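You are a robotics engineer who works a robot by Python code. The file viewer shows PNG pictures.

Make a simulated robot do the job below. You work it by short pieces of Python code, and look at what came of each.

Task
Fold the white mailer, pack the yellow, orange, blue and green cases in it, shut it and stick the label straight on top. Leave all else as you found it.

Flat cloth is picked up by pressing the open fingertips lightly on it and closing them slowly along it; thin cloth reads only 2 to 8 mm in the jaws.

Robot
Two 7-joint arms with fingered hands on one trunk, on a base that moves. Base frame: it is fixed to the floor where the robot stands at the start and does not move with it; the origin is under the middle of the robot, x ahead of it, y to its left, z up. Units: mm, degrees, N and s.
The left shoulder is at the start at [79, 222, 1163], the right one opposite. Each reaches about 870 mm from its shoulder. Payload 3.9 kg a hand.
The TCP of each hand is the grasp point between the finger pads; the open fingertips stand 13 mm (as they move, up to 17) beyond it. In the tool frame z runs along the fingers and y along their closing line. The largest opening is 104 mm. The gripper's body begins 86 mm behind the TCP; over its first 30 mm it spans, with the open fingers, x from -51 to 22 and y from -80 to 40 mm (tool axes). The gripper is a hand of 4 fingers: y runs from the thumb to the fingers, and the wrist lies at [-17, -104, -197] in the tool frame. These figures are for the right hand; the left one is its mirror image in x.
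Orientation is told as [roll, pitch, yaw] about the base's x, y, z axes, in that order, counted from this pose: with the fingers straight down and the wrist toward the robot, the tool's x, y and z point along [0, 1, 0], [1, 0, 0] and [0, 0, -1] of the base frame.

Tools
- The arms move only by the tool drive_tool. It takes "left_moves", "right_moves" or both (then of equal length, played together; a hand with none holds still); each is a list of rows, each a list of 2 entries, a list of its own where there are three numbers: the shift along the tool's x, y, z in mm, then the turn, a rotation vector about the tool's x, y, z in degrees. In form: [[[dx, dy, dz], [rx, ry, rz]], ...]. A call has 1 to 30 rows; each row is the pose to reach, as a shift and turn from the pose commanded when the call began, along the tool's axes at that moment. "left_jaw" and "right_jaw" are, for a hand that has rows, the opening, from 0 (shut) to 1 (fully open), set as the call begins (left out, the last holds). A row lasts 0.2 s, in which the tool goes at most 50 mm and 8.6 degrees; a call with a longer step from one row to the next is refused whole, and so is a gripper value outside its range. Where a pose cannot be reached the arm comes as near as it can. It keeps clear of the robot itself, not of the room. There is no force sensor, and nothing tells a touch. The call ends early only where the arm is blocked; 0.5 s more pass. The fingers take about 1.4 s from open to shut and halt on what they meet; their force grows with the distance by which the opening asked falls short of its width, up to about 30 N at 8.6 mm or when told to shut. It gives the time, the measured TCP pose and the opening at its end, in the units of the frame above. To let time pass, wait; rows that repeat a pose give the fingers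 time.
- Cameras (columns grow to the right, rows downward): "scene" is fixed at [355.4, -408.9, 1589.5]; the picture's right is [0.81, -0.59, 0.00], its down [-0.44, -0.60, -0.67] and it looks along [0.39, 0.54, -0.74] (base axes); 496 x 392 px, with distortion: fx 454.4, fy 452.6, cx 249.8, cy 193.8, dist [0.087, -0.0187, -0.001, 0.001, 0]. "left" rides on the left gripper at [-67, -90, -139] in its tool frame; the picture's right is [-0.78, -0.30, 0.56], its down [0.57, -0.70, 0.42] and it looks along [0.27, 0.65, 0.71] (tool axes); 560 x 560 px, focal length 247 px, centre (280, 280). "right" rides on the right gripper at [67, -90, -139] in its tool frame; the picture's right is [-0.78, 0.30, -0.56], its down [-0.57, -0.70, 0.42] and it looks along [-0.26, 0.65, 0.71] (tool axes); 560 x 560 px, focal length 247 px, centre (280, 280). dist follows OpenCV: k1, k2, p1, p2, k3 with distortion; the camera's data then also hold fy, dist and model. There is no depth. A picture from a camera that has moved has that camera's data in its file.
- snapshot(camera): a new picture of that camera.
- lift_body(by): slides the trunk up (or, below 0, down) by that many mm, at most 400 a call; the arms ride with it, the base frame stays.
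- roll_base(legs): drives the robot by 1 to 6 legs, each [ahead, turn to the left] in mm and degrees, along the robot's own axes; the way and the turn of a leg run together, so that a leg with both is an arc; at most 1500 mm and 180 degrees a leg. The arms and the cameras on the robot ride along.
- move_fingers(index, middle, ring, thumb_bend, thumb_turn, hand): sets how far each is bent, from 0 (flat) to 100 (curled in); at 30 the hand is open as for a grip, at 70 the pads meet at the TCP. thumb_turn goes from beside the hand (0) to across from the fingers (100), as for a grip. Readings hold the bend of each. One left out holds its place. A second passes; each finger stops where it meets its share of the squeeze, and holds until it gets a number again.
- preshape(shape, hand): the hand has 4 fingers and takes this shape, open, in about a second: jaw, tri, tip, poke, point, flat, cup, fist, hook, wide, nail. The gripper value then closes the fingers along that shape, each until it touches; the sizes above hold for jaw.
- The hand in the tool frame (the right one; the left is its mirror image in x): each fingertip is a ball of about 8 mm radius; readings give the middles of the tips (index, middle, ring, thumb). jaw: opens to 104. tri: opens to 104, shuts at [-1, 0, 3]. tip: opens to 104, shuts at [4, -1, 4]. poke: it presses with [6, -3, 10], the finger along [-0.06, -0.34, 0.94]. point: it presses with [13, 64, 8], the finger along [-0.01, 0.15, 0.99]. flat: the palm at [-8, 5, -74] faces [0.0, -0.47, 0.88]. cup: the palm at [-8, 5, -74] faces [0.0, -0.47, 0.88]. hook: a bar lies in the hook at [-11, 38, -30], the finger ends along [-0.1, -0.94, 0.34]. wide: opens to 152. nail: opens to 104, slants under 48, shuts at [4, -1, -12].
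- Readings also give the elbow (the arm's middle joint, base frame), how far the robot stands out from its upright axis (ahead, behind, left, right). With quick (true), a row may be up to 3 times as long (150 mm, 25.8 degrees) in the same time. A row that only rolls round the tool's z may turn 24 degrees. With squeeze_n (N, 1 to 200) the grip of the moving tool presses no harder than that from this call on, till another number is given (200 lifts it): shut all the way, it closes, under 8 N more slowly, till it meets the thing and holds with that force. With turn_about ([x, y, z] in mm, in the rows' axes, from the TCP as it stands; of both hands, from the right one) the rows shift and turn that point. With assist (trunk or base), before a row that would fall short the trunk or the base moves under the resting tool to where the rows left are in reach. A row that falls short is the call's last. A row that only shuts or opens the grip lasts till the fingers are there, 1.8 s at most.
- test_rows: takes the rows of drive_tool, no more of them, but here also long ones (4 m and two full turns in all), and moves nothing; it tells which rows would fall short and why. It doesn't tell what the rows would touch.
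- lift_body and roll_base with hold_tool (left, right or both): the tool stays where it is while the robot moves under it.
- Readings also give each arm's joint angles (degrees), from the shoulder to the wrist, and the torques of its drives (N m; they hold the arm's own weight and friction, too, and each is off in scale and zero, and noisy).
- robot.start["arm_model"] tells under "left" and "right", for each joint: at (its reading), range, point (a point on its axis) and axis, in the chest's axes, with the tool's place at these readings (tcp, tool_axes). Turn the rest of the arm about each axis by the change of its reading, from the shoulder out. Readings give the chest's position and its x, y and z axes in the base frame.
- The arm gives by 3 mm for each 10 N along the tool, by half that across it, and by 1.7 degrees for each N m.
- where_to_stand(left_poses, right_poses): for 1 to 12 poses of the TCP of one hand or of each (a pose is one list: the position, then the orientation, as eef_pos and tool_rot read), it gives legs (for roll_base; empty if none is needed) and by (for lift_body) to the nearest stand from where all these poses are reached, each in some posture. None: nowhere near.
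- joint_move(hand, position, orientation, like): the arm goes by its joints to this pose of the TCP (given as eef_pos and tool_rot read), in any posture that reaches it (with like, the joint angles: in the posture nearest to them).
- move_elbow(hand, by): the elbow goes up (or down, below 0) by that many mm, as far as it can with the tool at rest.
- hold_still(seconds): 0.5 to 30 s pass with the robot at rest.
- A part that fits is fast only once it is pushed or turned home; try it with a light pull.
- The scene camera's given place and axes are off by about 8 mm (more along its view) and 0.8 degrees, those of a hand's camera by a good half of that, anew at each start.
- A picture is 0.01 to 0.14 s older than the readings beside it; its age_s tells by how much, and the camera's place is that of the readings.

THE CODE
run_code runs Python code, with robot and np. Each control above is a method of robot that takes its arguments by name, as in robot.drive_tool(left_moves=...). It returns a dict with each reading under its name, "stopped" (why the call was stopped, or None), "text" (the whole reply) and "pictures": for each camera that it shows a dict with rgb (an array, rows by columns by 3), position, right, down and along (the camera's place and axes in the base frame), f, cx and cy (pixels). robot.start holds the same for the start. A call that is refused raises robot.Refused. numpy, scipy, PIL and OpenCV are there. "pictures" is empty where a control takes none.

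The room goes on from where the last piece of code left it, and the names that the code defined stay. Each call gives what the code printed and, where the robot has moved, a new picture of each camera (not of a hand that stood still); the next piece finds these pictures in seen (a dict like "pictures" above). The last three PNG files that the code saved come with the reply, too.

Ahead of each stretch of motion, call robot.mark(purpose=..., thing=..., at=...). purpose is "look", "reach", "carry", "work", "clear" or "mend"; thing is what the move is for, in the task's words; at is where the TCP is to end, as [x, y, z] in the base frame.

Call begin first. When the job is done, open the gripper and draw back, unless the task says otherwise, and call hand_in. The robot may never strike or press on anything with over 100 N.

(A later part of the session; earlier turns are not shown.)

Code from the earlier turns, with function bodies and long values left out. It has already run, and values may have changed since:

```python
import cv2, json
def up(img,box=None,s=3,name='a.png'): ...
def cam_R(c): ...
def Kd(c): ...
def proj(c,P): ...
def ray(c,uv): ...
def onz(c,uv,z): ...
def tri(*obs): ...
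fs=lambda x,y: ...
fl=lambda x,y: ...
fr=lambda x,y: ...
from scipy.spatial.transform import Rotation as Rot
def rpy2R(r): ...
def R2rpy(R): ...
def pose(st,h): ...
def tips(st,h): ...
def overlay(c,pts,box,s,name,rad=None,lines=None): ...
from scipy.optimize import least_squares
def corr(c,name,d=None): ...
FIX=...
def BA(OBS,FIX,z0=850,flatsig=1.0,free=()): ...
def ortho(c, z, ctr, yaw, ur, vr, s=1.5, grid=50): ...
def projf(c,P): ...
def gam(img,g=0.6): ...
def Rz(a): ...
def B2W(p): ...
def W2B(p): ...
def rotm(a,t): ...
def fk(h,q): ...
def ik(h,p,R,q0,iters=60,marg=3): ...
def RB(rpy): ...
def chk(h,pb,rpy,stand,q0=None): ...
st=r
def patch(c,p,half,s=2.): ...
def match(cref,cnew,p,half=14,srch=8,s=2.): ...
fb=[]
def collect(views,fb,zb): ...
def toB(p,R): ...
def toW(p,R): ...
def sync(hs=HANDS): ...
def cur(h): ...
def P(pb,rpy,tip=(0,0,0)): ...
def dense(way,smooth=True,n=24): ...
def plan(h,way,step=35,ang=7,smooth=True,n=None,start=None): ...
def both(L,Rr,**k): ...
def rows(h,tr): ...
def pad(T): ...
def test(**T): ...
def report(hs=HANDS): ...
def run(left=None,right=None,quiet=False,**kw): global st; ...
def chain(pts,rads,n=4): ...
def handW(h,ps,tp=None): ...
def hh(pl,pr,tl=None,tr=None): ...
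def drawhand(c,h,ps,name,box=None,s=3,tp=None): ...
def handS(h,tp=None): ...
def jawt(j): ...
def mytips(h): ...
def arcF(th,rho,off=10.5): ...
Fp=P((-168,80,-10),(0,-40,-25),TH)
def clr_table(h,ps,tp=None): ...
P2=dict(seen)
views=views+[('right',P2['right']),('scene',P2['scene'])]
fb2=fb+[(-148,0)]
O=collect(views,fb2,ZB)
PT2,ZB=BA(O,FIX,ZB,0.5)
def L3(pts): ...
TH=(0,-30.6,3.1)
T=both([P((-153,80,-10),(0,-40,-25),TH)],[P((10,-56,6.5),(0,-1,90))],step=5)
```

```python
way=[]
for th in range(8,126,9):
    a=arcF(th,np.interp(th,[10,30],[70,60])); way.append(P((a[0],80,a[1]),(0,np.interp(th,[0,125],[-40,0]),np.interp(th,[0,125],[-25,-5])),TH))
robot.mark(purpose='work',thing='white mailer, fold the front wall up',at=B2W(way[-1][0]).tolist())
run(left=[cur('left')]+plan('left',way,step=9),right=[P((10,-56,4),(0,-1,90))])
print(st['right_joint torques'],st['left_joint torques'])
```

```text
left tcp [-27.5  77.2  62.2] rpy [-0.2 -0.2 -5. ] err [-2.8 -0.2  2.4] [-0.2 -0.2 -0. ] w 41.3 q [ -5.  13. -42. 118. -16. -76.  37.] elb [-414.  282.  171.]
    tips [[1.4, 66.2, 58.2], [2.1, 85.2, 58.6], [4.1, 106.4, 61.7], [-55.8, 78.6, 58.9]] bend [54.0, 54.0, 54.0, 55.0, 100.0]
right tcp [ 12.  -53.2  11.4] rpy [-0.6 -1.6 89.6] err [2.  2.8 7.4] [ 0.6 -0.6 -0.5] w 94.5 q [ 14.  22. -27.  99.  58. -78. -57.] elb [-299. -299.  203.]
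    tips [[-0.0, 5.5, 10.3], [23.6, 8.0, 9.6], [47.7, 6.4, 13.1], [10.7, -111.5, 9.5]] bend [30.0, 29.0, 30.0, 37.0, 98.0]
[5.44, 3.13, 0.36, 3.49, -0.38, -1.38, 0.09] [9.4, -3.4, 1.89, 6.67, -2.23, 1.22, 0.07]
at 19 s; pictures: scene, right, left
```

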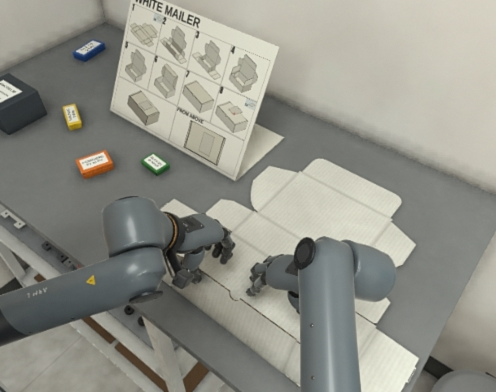

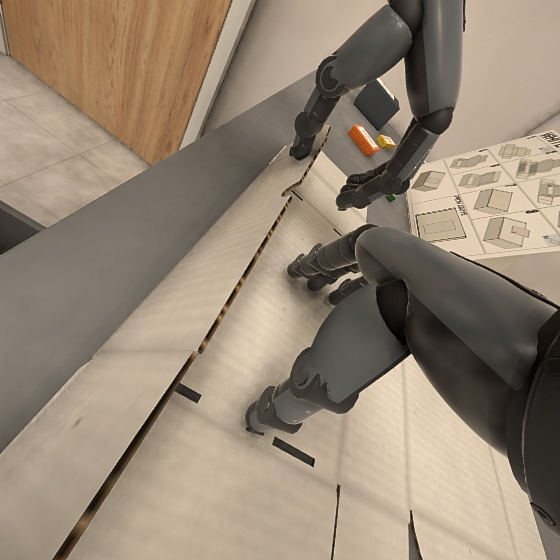

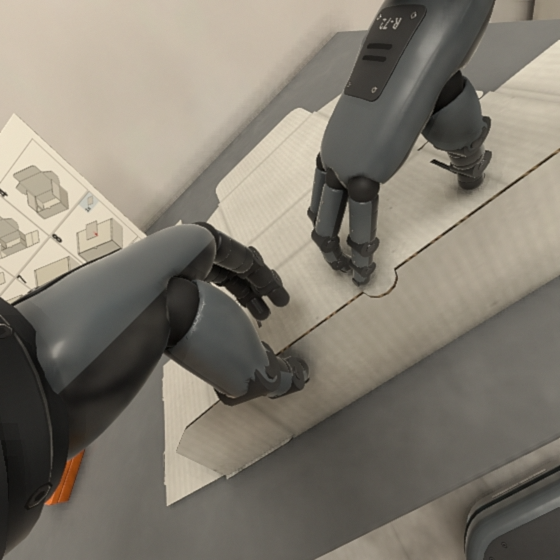

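```python
P3=dict(seen)
robot.mark(purpose='reach',thing='white mailer, base behind the front wall',at=B2W([-76,75,60]).tolist())
run(left=plan('left',[P((-76,75,62),(0,0,0))],step=14)+[P((-76,75,62),(0,0,0))]*2,left_jaw=1.0)
# ---- box model
BOX=dict(du=0,dv=0,dyaw=0,F=0,B=0,eFL=0,eFR=0,eBL=0,eBR=0,SL=0,SR=0,rL=0,rR=0,iL=0,iR=0,lid=0,dL=0,dR=0,tuck=0)
def HT(axis,pt,ang):
    R=Rot.from_rotvec(np.array(axis,float)*ang,degrees=True).as_matrix(); T=np.eye(4);T[:3,:3]=R;T[:3,3]=np.array(pt)-R@np.array(pt);return T
HW=1.0
def frames(b):
    T={}; G=HT((0,0,1),(0,0,0),b['dyaw']); G[:2,3]=b['du'],b['dv']; T['base']=G
    T['F']=G@HT((0,1,0),(-81,0,HW),b['F']); T['B']=G@HT((0,-1,0),(81,0,HW),b['B'])
    T['lid']=T['B']@HT((0,-1,0),(156.5,0,HW),b['lid']); T['tuck']=T['lid']@HT((0,-1,0),(315,0,HW),b['tuck'])
    for s,n in((1,'L'),(-1,'R')):
        ax=(s,0,0)
        T['eF'+n]=T['F']@HT(ax,(0,s*122.7,HW),b['eF'+n]); T['eB'+n]=T['B']@HT(ax,(0,s*122.7,HW),b['eB'+n])
        T['S'+n]=G@HT(ax,(0,s*125.2,HW),b['S'+n]); T['r'+n]=T['S'+n]@HT(ax,(0,s*201,HW),b['r'+n]); T['i'+n]=T['r'+n]@HT(ax,(0,s*207,HW),b['i'+n])
        T['d'+n]=T['lid']@HT(ax,(0,s*114,HW),b['d'+n])
    return T
POLY={'base':[(-81,-125),(81,-125),(81,125),(-81,125)],'F':[(-81,-122.7),(-81,122.7),(-157,122.7),(-157,11),(-147,0),(-157,-11),(-157,-122.7)],'B':[(81,-122.7),(81,122.7),(156.5,122.7),(156.5,-122.7)],
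'lid':[(156.5,-114),(156.5,114),(315,114),(315,-114)],'tuck':[(315,-110),(315,110),(368,110),(380,105),(385,93),(385,-93),(380,-105),(368,-110)]}
for s,n in((1,'L'),(-1,'R')):
    ear=[(84,122.7),(85,197),(88,199.5),(138.5,199.5),(151,175),(154,122.7)]
    POLY['eB'+n]=[(a,s*b) for a,b in ear]; POLY['eF'+n]=[(-a,s*b) for a,b in ear]
    POLY['S'+n]=[(a,s*b) for a,b in [(-82.5,125.2),(82.5,125.2),(82.5,201),(-82.5,201)]]
    POLY['r'+n]=[(a,s*b) for a,b in [(-79,201),(79,201),(79,207),(-79,207)]]
    POLY['i'+n]=[(a,s*b) for a,b in [(-79,207),(79,207),(76,280),(58,280),(56,283),(30,283),(28,280),(-28,280),(-30,283),(-56,283),(-58,280),(-76,280)]]
    POLY['d'+n]=[(a,s*b) for a,b in [(159,114),(161,127),(178,150),(200,167),(227,180),(286,180),(308.5,114)]]
def bp(b,pan,xy,T=None,w=HW):
    T=T or frames(b); return (T[pan]@np.array([xy[0],xy[1],w,1]))[:3]
def wire(b):
    T=frames(b); return [[B2W(bp(b,k,q,T)) for q in v+[v[0]]] for k,v in POLY.items()]
def show(name,b=None,box=None,s=2,fn=None,pics=None,pts=()):
    c=corr((pics or PIC())[name],name); box=box or (0,0,c['rgb'].shape[1],c['rgb'].shape[0])
    overlay(c,[B2W(p) for p in pts],box,s,fn or name+'.png',None,wire(b) if b else None)
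LAST={}
def PIC():
    return LAST
def snap(names=('scene','left','right')):
    for n in names: LAST[n]=robot.snapshot(camera=n)['pictures'][n]
def fit(obs,keys,b=None,pics=None):
    b=dict(b or BOX); pics=pics or LAST; C={n:corr(pics[n],n) for n in {o[0] for o in obs}}
    def f(x):
        bb=dict(b); bb.update(zip(keys,x)); T=frames(bb)
        return np.concatenate([projf(C[n],B2W(bp(bb,pan,xy,T))[None])[0]-np.array(uv) for n,pan,xy,uv in obs])
    s=least_squares(f,[b[k] for k in keys]); b.update(zip(keys,map(float,s.x)))
    print({k:round(b[k],1) for k in keys},'res',np.round(s.fun,1)); return b
def cloud(b,step=6):
    T=frames(b); o=[];lab=[]
    for k,v in POLY.items():
        if (k,step) not in _CL:
            v=np.array(v,np.float32); pts=[]
            for i in range(len(v)):
                a,c=v[i],v[(i+1)%len(v)]; pts+=list(np.linspace(a,c,max(2,int(np.linalg.norm(c-a)/2))))
            for x in np.arange(v[:,0].min(),v[:,0].max(),step):
                for y in np.arange(v[:,1].min(),v[:,1].max(),step):
                    if cv2.pointPolygonTest(v,(float(x),float(y)),False)>0: pts.append((x,y))
            _CL[k,step]=np.c_[np.array(pts),np.full(len(pts),HW),np.ones(len(pts))]
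        q=(_CL[k,step]@T[k].T)[:,:3]; o.append(q); lab+=[k]*len(q)
    return np.vstack(o),np.array(lab)
_CL={}
from scipy.spatial import cKDTree
def near(h,ps,b,tp=None,thr=12):
    q,lab=cloud(b,4); a,r,l=handW(h,ps,tp); out={}
    for k in POLY:
        d,_=cKDTree(q[lab==k]).query(a); d=d-r-1
        for part in set(l):
            m=min(dd for dd,ll in zip(d,l) if ll==part)
            if m<thr: out[part+'-'+k]=round(float(m))
    return out
snap()
up(LAST['left']['rgb'],None,2,'a.png'); up(LAST['right']['rgb'],None,2,'b.png')
```

```text
left tcp [-77.2  74.3  62.6] rpy [ 0.1 -0.3 -0.2] err [-1.2 -0.7  0.6] [ 0.1 -0.3 -0.2] w 97.3 q [-13.  13. -47. 123. -26. -77.  43.] elb [-460.  278.  176.]
    tips [[-18.0, 62.5, 59.7], [-18.2, 85.4, 59.3], [-16.5, 108.5, 61.7], [-137.2, 74.5, 61.4]] bend [30.0, 30.0, 29.0, 29.0, 98.0]
at 21 s; pictures: scene, left, a.png, b.png
```

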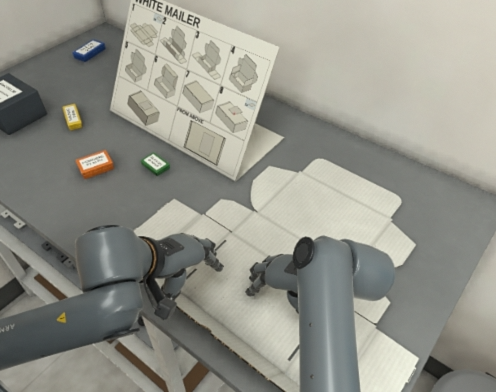

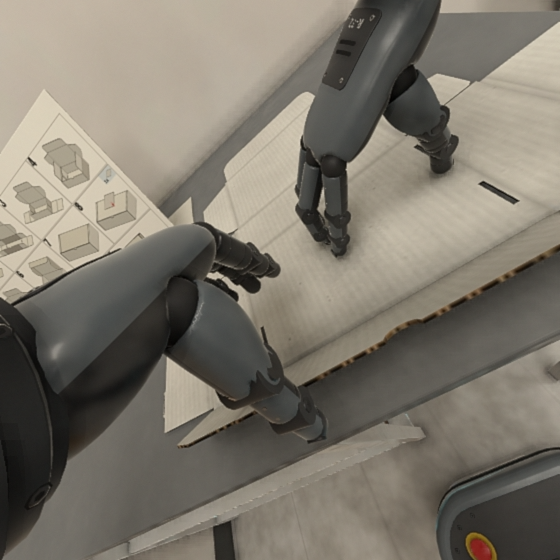

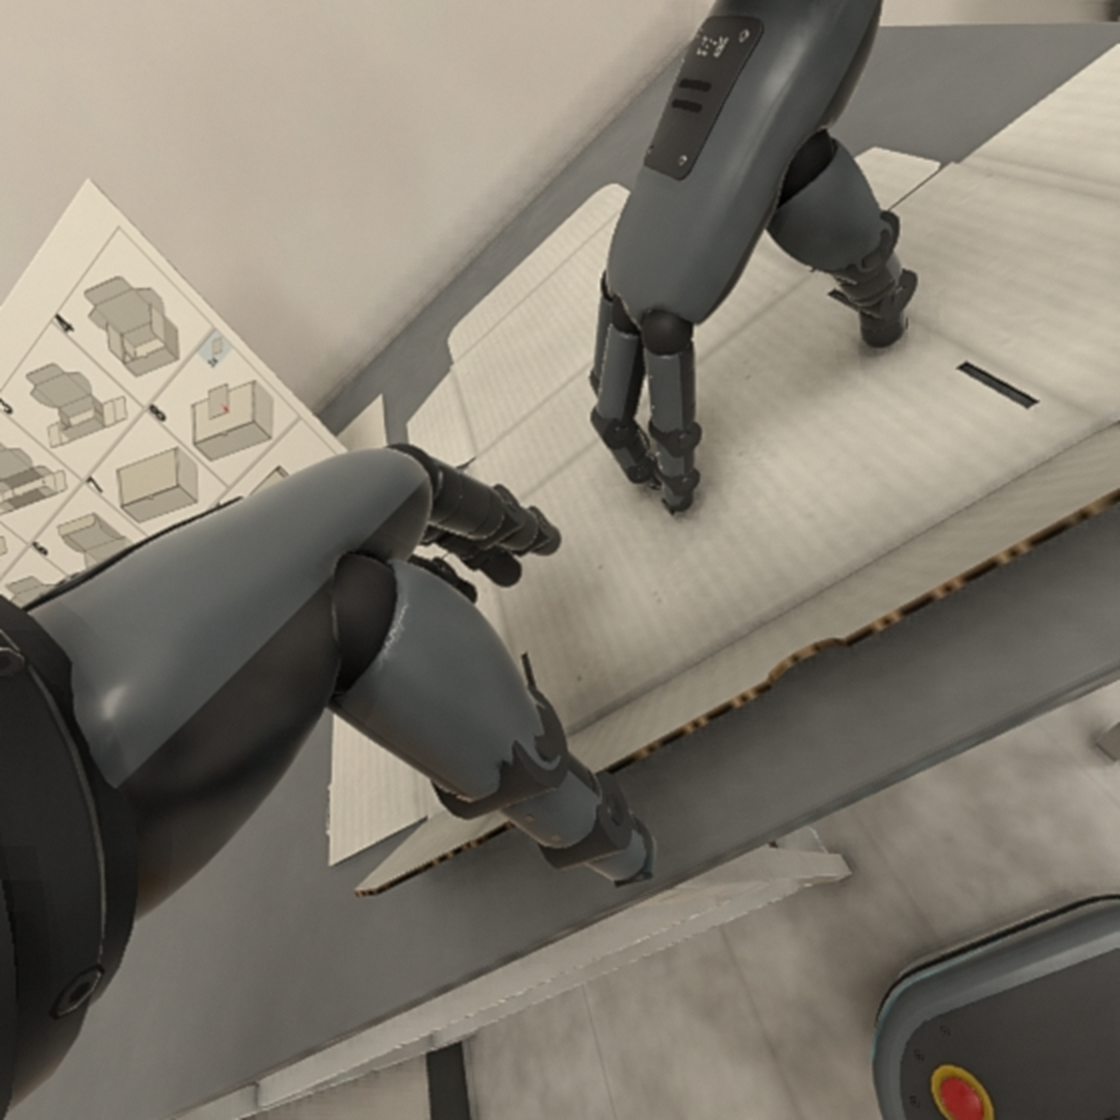

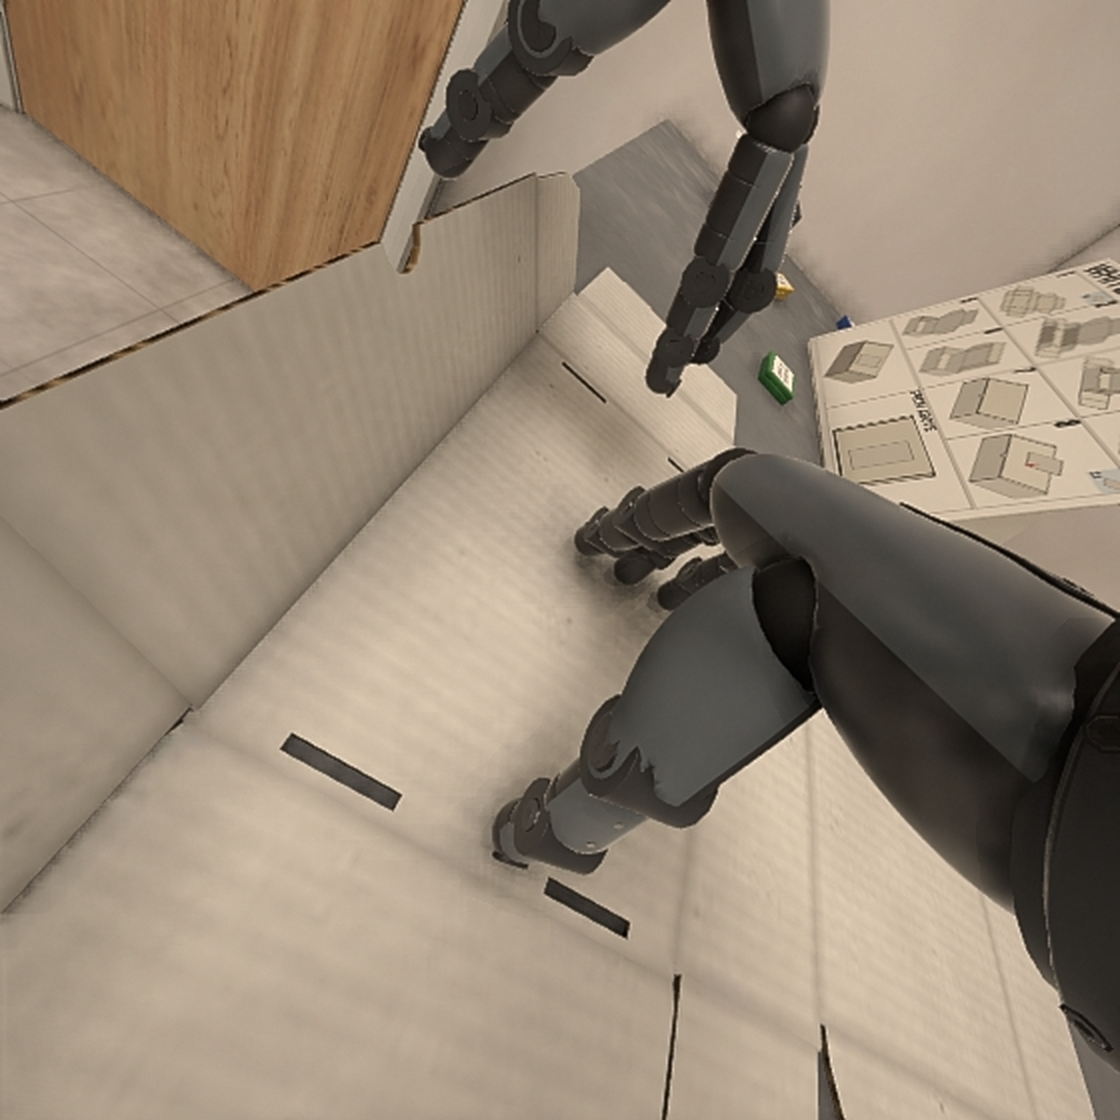

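```python
X=lambda x,y,s=2,o=(0,0):(x/s-.5+o[0],y/s-.5+o[1])
obs=[('right','base',(-59.7,-119),X(287,742)),('right','base',(-26.5,-119),X(396,802)),('right','base',(59.7,-119),X(628,929)),('right','base',(-59.7,119),X(564,363)),('right','base',(-26.5,119),X(605,401)),
('left','base',(-59.7,-119),X(1033,403)),('left','base',(-26.5,-119),X(961,366)),('left','iL',(-76,280),X(329,864)),
('right','F',(-157,-11),X(381,242)),('right','F',(-157,11),X(414,224)),('right','F',(-157,122.7),X(535,175)),('left','F',(-157,-11),X(846,642)),('left','F',(-157,11),X(770,683))]
BOX=fit(obs,['du','dv','dyaw','F'],dict(BOX,F=65))
show('left',BOX);show('right',BOX);show('right',dict(BOX,F=125),pics=P3,fn='a.png')
```

```text
{'du': 6.7, 'dv': 0.3, 'dyaw': -1.9, 'F': 53.7} res [ 1.8 -2.3  2.1 -1.2  1.6  0.6  1.4  0.9  2.   1.1 -0.1 -1.   0.6 -2.5  1.  -3.3 -1.4 -5.3  1.5 -3.9  0.9 -2.9  1.9 -1.4  1.6 -1.4]
at 21 s; pictures: left.png, right.png, a.png
```

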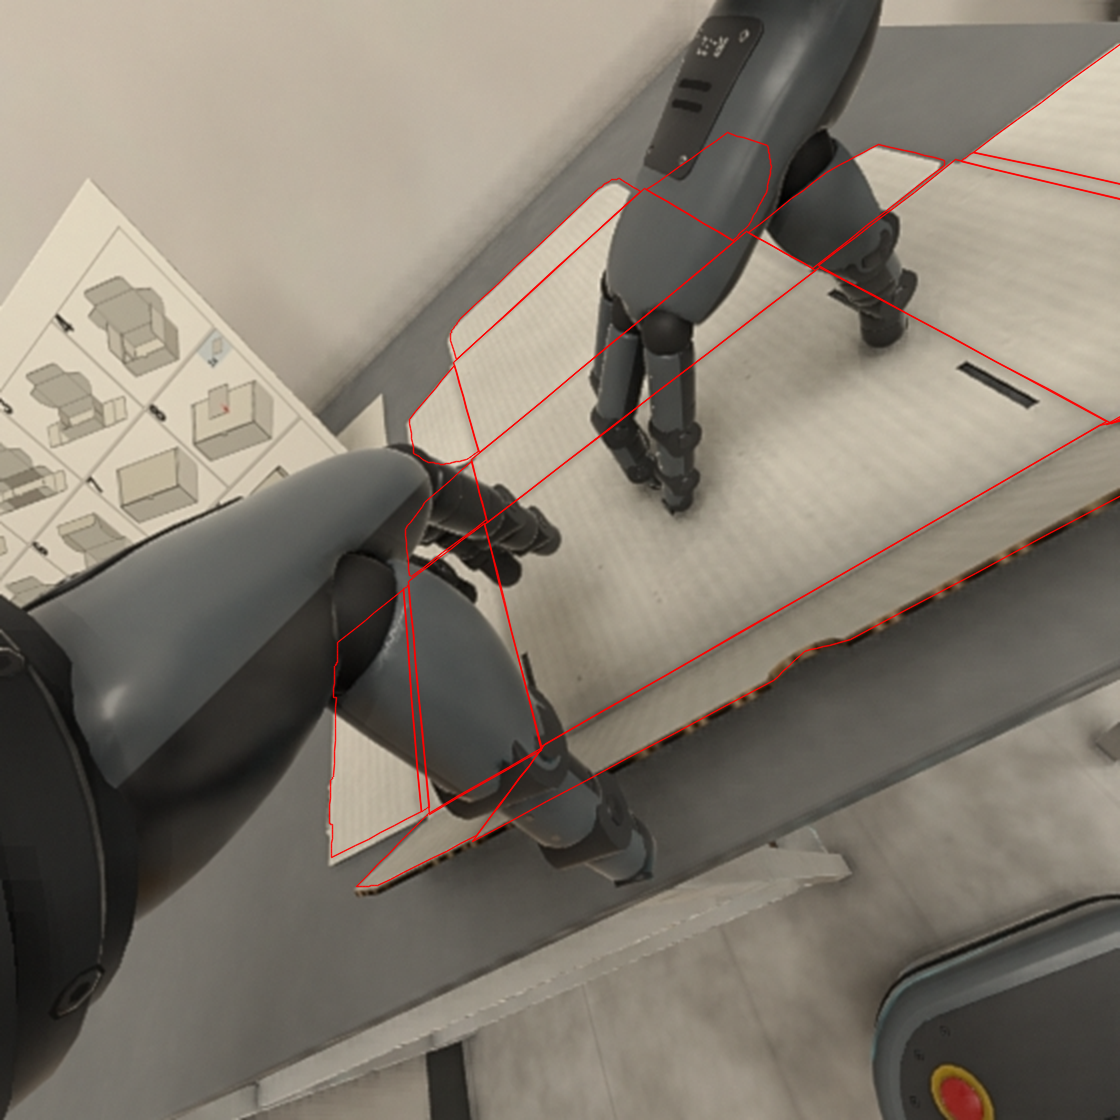

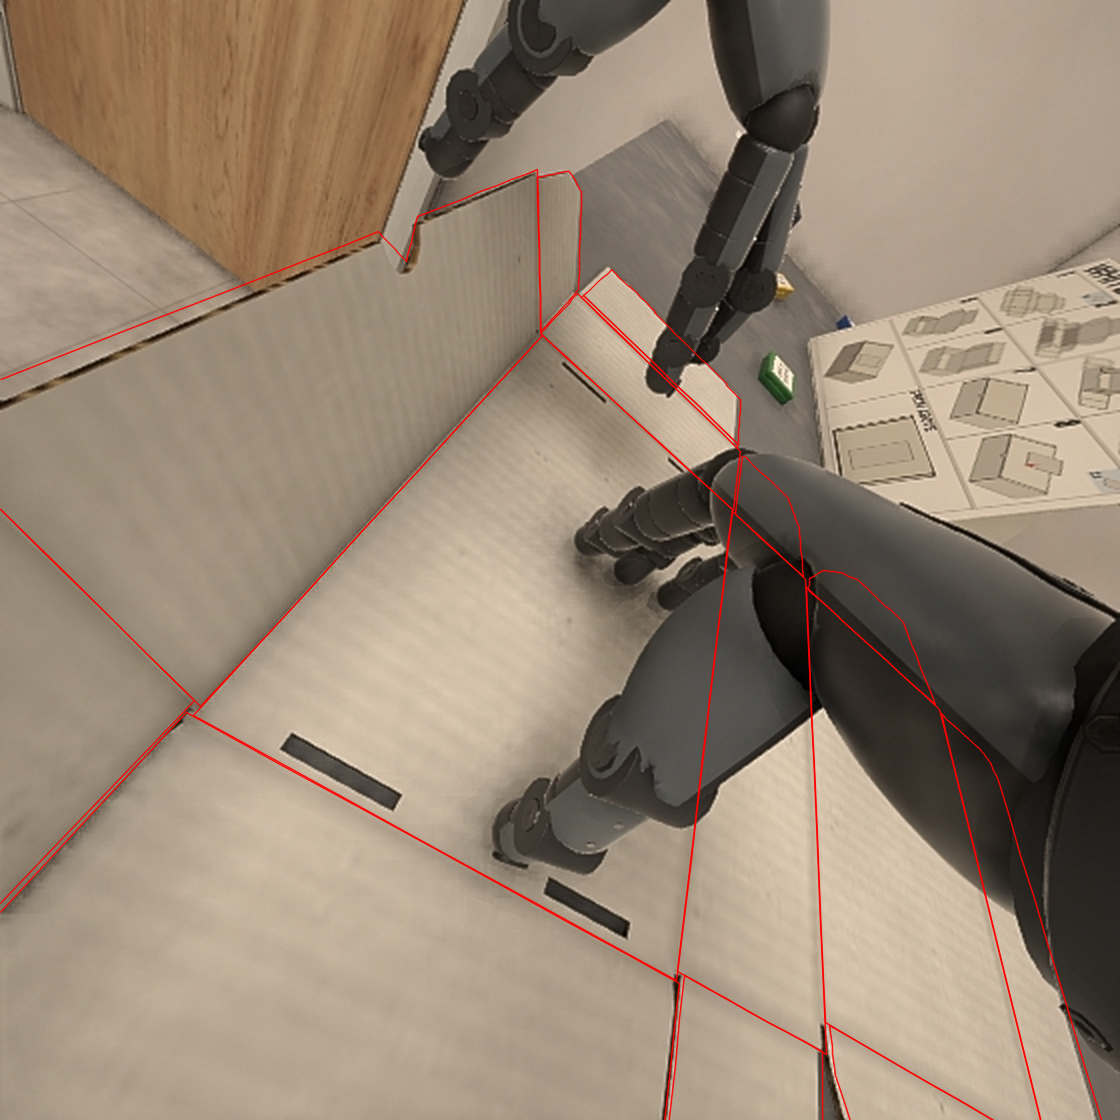

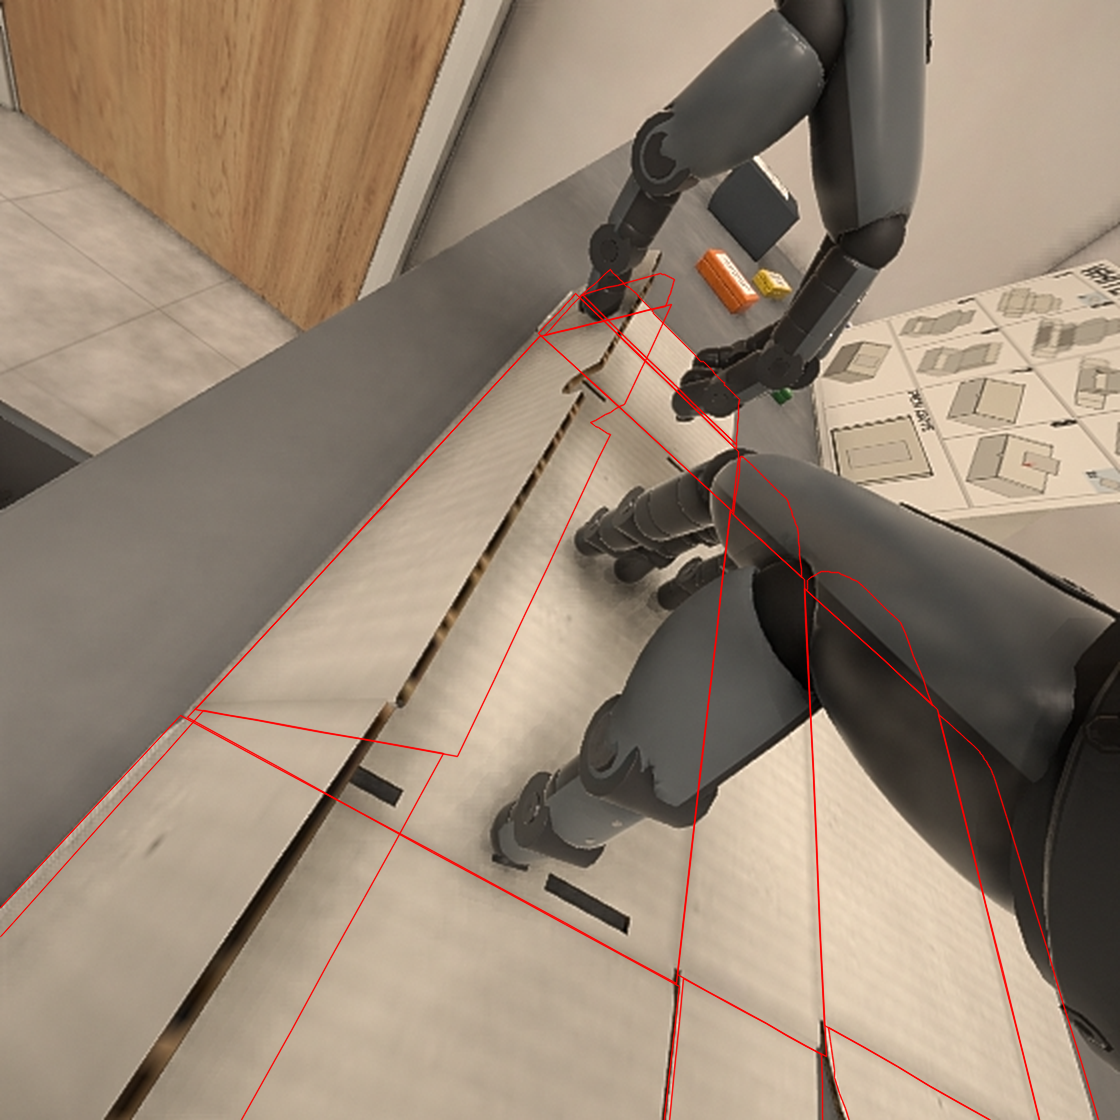

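```python
def inbox(b,pb,rpy,tip=(0,0,0)):
    G=frames(b)['base']; R=G[:3,:3]@(RB(rpy) if np.ndim(rpy)==1 else np.array(rpy))
    return P(G[:3,:3]@np.array(pb,float)+G[:3,3],R,tip)
TH=(0,-60,1)
way=[]
for th in range(46,155,9):
    a=arcF(th,60,9.5); way.append(inbox(BOX,(a[0],62,a[1]),(0,np.interp(th,[46,154],[-28,-5]),0),TH))
Hn=inbox(BOX,(30,-50,3.5),(0,0.5,90))
print([float(hh(w,Hn)[0]) for w in way], near('right',Hn,dict(BOX,F=155)), near('left',way[0],BOX),near('left',way[-1],dict(BOX,F=154)))
T=both([way[0]],[P(cur('right')[0]+[4,1,16],(0,0,90)),inbox(BOX,(28,-50,20),(0,0.5,90)),Hn],step=9)
print([near('left',w,BOX,thr=3) for w in T['left']])
test(left=T['left']+way,right=T['right'])
```

```text
[61.2, 58.9, 56.6, 54.5, 53.0, 52.1, 52.0, 47.7, 41.9, 36.7, 32.5, 30.5, 30.9] {'mid-base': -6, 'ring-base': -6, 'thumb-base': -7, 'idx-base': -7, 'ring-B': 7, 'thumb-SR': 6} {'thumb-F': -4} {'thumb-F': 1}
[{}, {}, {'thumb-F': 3}, {'thumb-F': 1}, {'thumb-F': -1}, {'thumb-F': -3}, {'thumb-F': -4}]
every row is in reach
left fingertips at the last pose, as now bent (base frame): [[681.0, -11.0, 897.0], [675.0, 11.0, 896.0], [670.0, 35.0, 899.0], [563.0, -28.0, 889.0]]
right fingertips at the last pose, as now bent (base frame): [[624.0, -66.0, 853.0], [647.0, -60.0, 852.0], [670.0, -54.0, 856.0], [664.0, -176.0, 855.0]]
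at 23 s; pictures: scene
```

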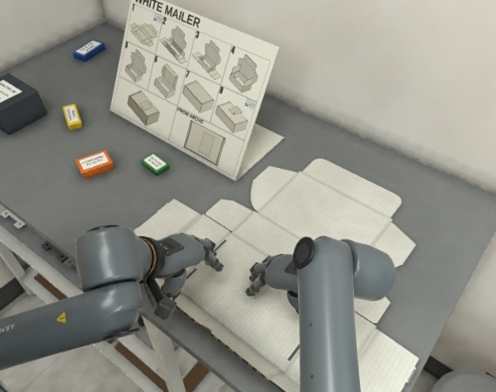

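```python
robot.mark(purpose='work',thing='white mailer, crease the front wall',at=B2W(way[-1][0]).tolist())
run(left=T['left']+plan('left',way[1:],step=9,start=way[0]),right=T['right'])
print(st['right_joint torques'],st['left_joint torques'])
snap(); show('right',dict(BOX,F=150))
```

```text
left tcp [32.2 62.  49.6] rpy [ 0.  -4.6 -2.1] err [-4.9  0.7  7. ] [ 0.   0.4 -0.3] w 96.7 q [  5.  12. -43. 106. -16. -70.  46.] elb [-362.  276.  175.]
    tips [[91.1, 48.2, 51.2], [91.7, 71.1, 50.7], [94.0, 94.2, 53.2], [-31.7, 64.4, 44.5]] bend [30.0, 30.0, 29.0, 35.0, 97.0]
right tcp [ 36.1 -48.6  11.8] rpy [-0.9 -0.9 87.6] err [1.1 2.1 8.3] [ 1.4 -1.  -0.6] w 96.2 q [ 18.  20. -26.  94.  57. -77. -56.] elb [-277. -291.  207.]
    tips [[26.2, 10.5, 9.9], [50.4, 10.5, 9.2], [73.8, 9.7, 13.0], [32.3, -109.5, 10.4]] bend [30.0, 30.0, 30.0, 36.0, 97.0]
[5.85, 2.95, 0.92, 3.83, -0.63, -1.3, -0.02] [9.23, -2.16, 2.25, 4.06, -1.59, 1.28, 0.05]
at 28 s; pictures: scene, right, left, right.png
```

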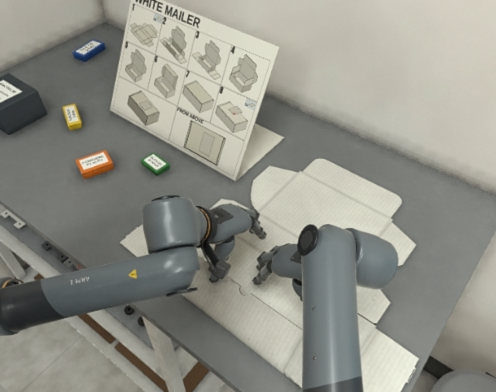

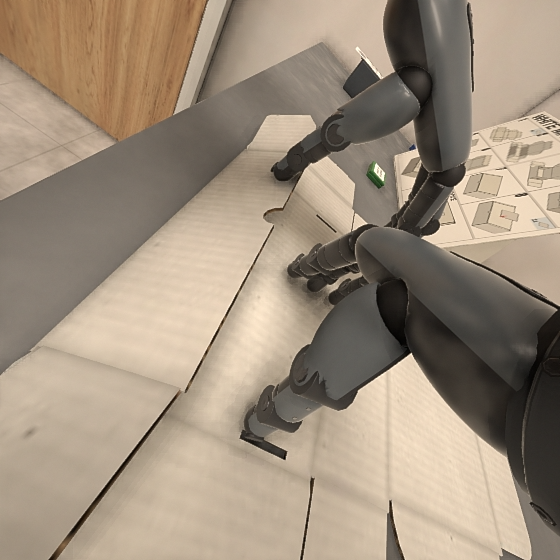

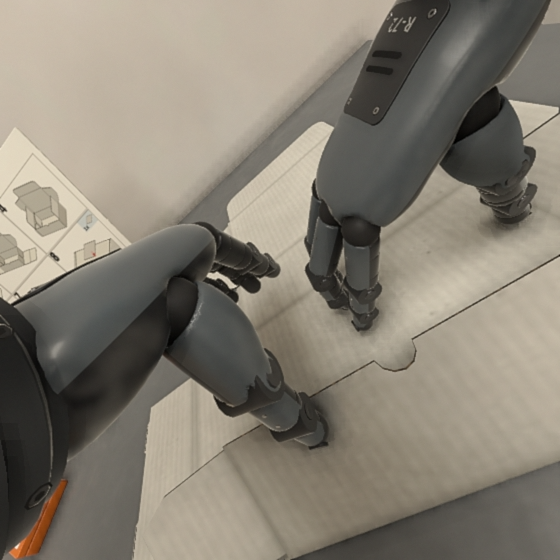

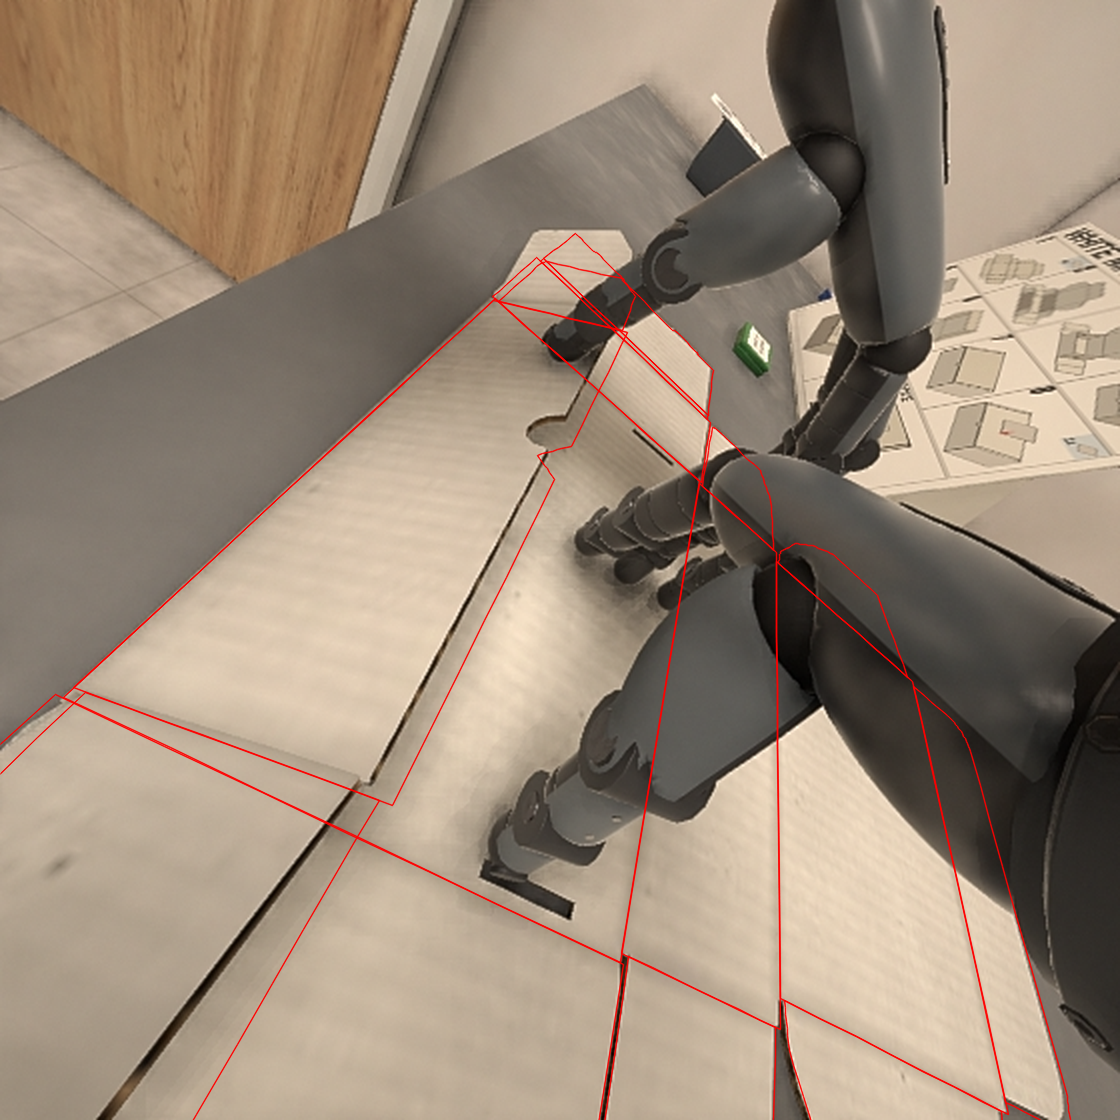

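```python
obs=[('right','base',(59.7,-119),X(572,910)),('right','base',(26.5,119),X(634,431)),('right','base',(59.7,119),X(671,463)),('right','base',(83.5,-123),X(626,957)),('right','base',(157,-115),X(781,1000)),
('right','F',(-157,-11),X(547,451)),('right','F',(-157,11),X(567,417)),('right','F',(-157,-122.7),X(371,784)),('left','F',(-157,-11),(413,339)),('left','F',(-157,11),(374,362)),('left','F',(-157,122.7),(223,446)),
('right','eFL',(-138.5,199.5),X(618,231)),('right','eFL',(-88,199.5),X(534,230))]
b=fit(obs,['du','dv','dyaw','F','eFL'],dict(BOX,F=140))
obs=[('right','F',(-157,-11),X(583,394)),('right','F',(-157,11),X(600,365)),('right','F',(-157,-122.7),X(402,706))]
fit(obs,['F'],dict(BOX,F=115),P3)
show('left',b)
```

```text
{'du': 4.1, 'dv': -0.0, 'dyaw': -1.2, 'F': 140.7, 'eFL': -10.5} res [-1.7 -0.2 -1.8 -2.3 -0.6 -1.  -0.8 -2.  -1.3 -2.2  0.9 -2.5 -0.3 -2.2 -0.3 -0.4  0.5 -3.5  1.7 -4.7  1.1 -1.1  0.5 -0.1  2.3 -0.2]
{'F': 113.0} res [ 4.7 -2.4  4.6 -2.   1.5 -1.7]
at 28 s; pictures: left.png
```

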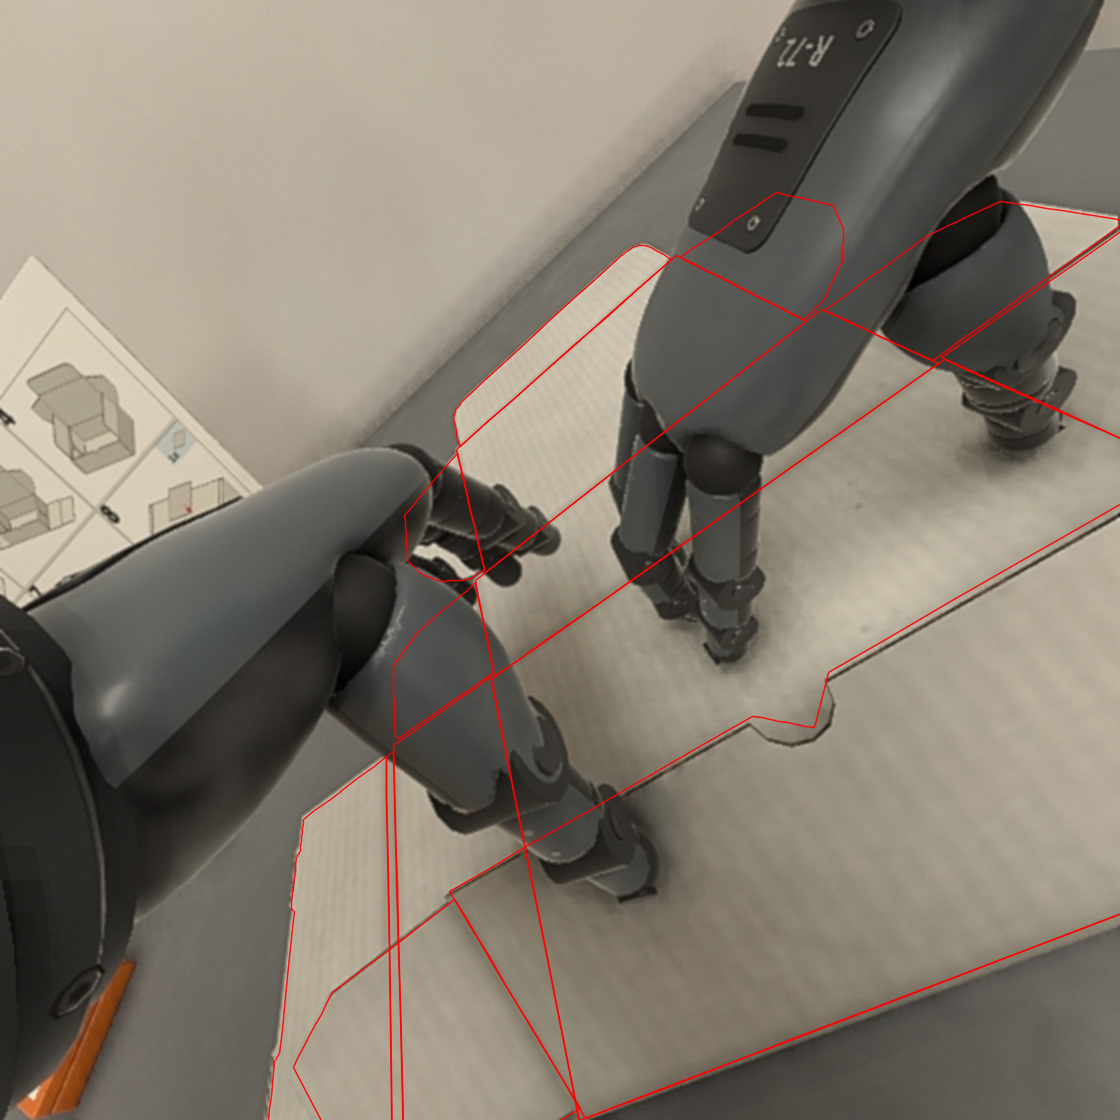

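```python
BOX=b
p,R=cur('left')
run(left=plan('left',[(p+[4,0,-10],R)],step=5))
print(st['right_joint torques'],st['left_joint torques'])
snap(); show('right',dict(BOX,F=150))
```

```text
left tcp [36.1 58.  43.7] rpy [-0.3 -3.6 -2.2] err [-5.  -3.4 11.1] [-0.2  1.4 -0.4] w 95.8 q [  5.  12. -42. 104. -15. -70.  45.] elb [-356.  275.  173.]
    tips [[94.9, 44.0, 44.3], [95.6, 66.9, 43.8], [97.9, 90.1, 46.0], [-27.0, 61.7, 39.9]] bend [30.0, 30.0, 29.0, 38.0, 98.0]
[6.29, 3.0, 0.6, 4.19, -0.54, -2.02, 0.04] [7.62, -0.63, 2.09, 2.0, -0.84, 1.17, -0.04]
at 31 s; pictures: scene, left, right.png
```

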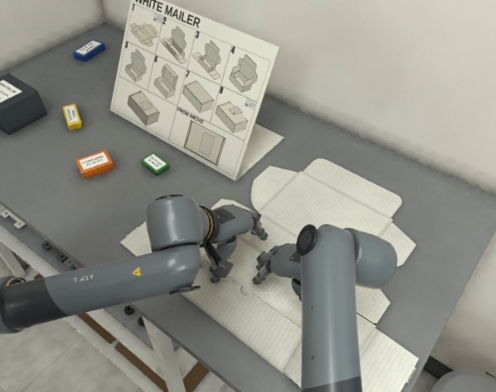

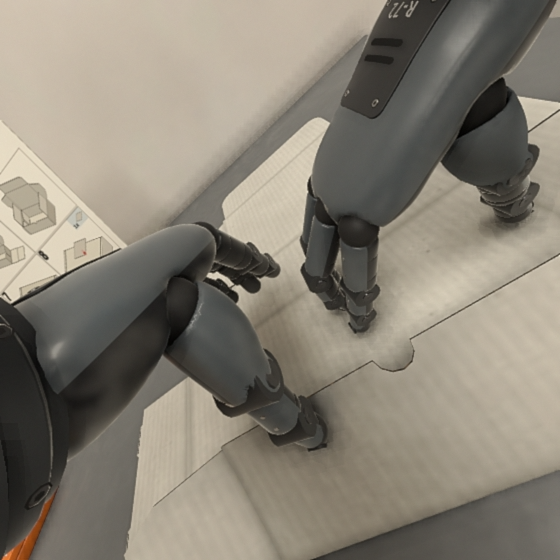

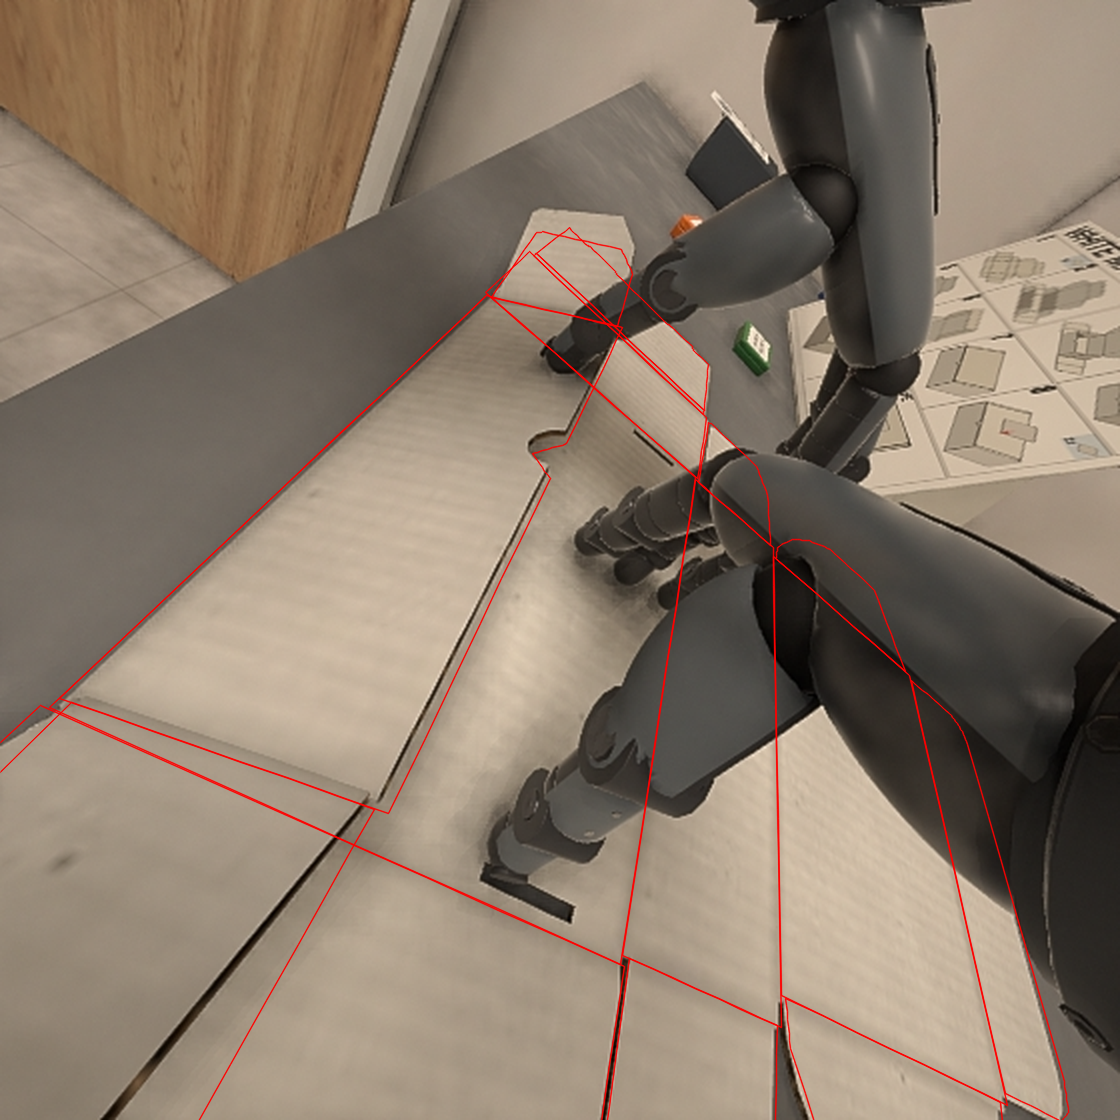

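```python
P4=dict(LAST)
robot.mark(purpose='reach',thing='white mailer, base behind the front wall',at=B2W([-72,62,64]).tolist())
run(left=plan('left',[P((5,62,62),(0,-3,-1)),P((-72,62,66),(0,0,-1))],step=14))
snap(); show('right',dict(BOX,F=85,eFL=0)); show('left',dict(BOX,F=85,eFL=0))
```

```text
left tcp [-72.5  62.   64.8] rpy [-0.  -0.1 -1. ] err [-0.5 -0.  -1.2] [-0.  -0.1 -0. ] w 102.1 q [ -8.  15. -49. 122. -23. -79.  46.] elb [-436.  290.  174.]
    tips [[-13.4, 49.3, 61.7], [-13.3, 72.2, 61.3], [-11.2, 95.4, 63.6], [-132.7, 62.5, 64.5]] bend [30.0, 30.0, 29.0, 32.0, 97.0]
at 35 s; pictures: scene, left, right.png, left.png
```

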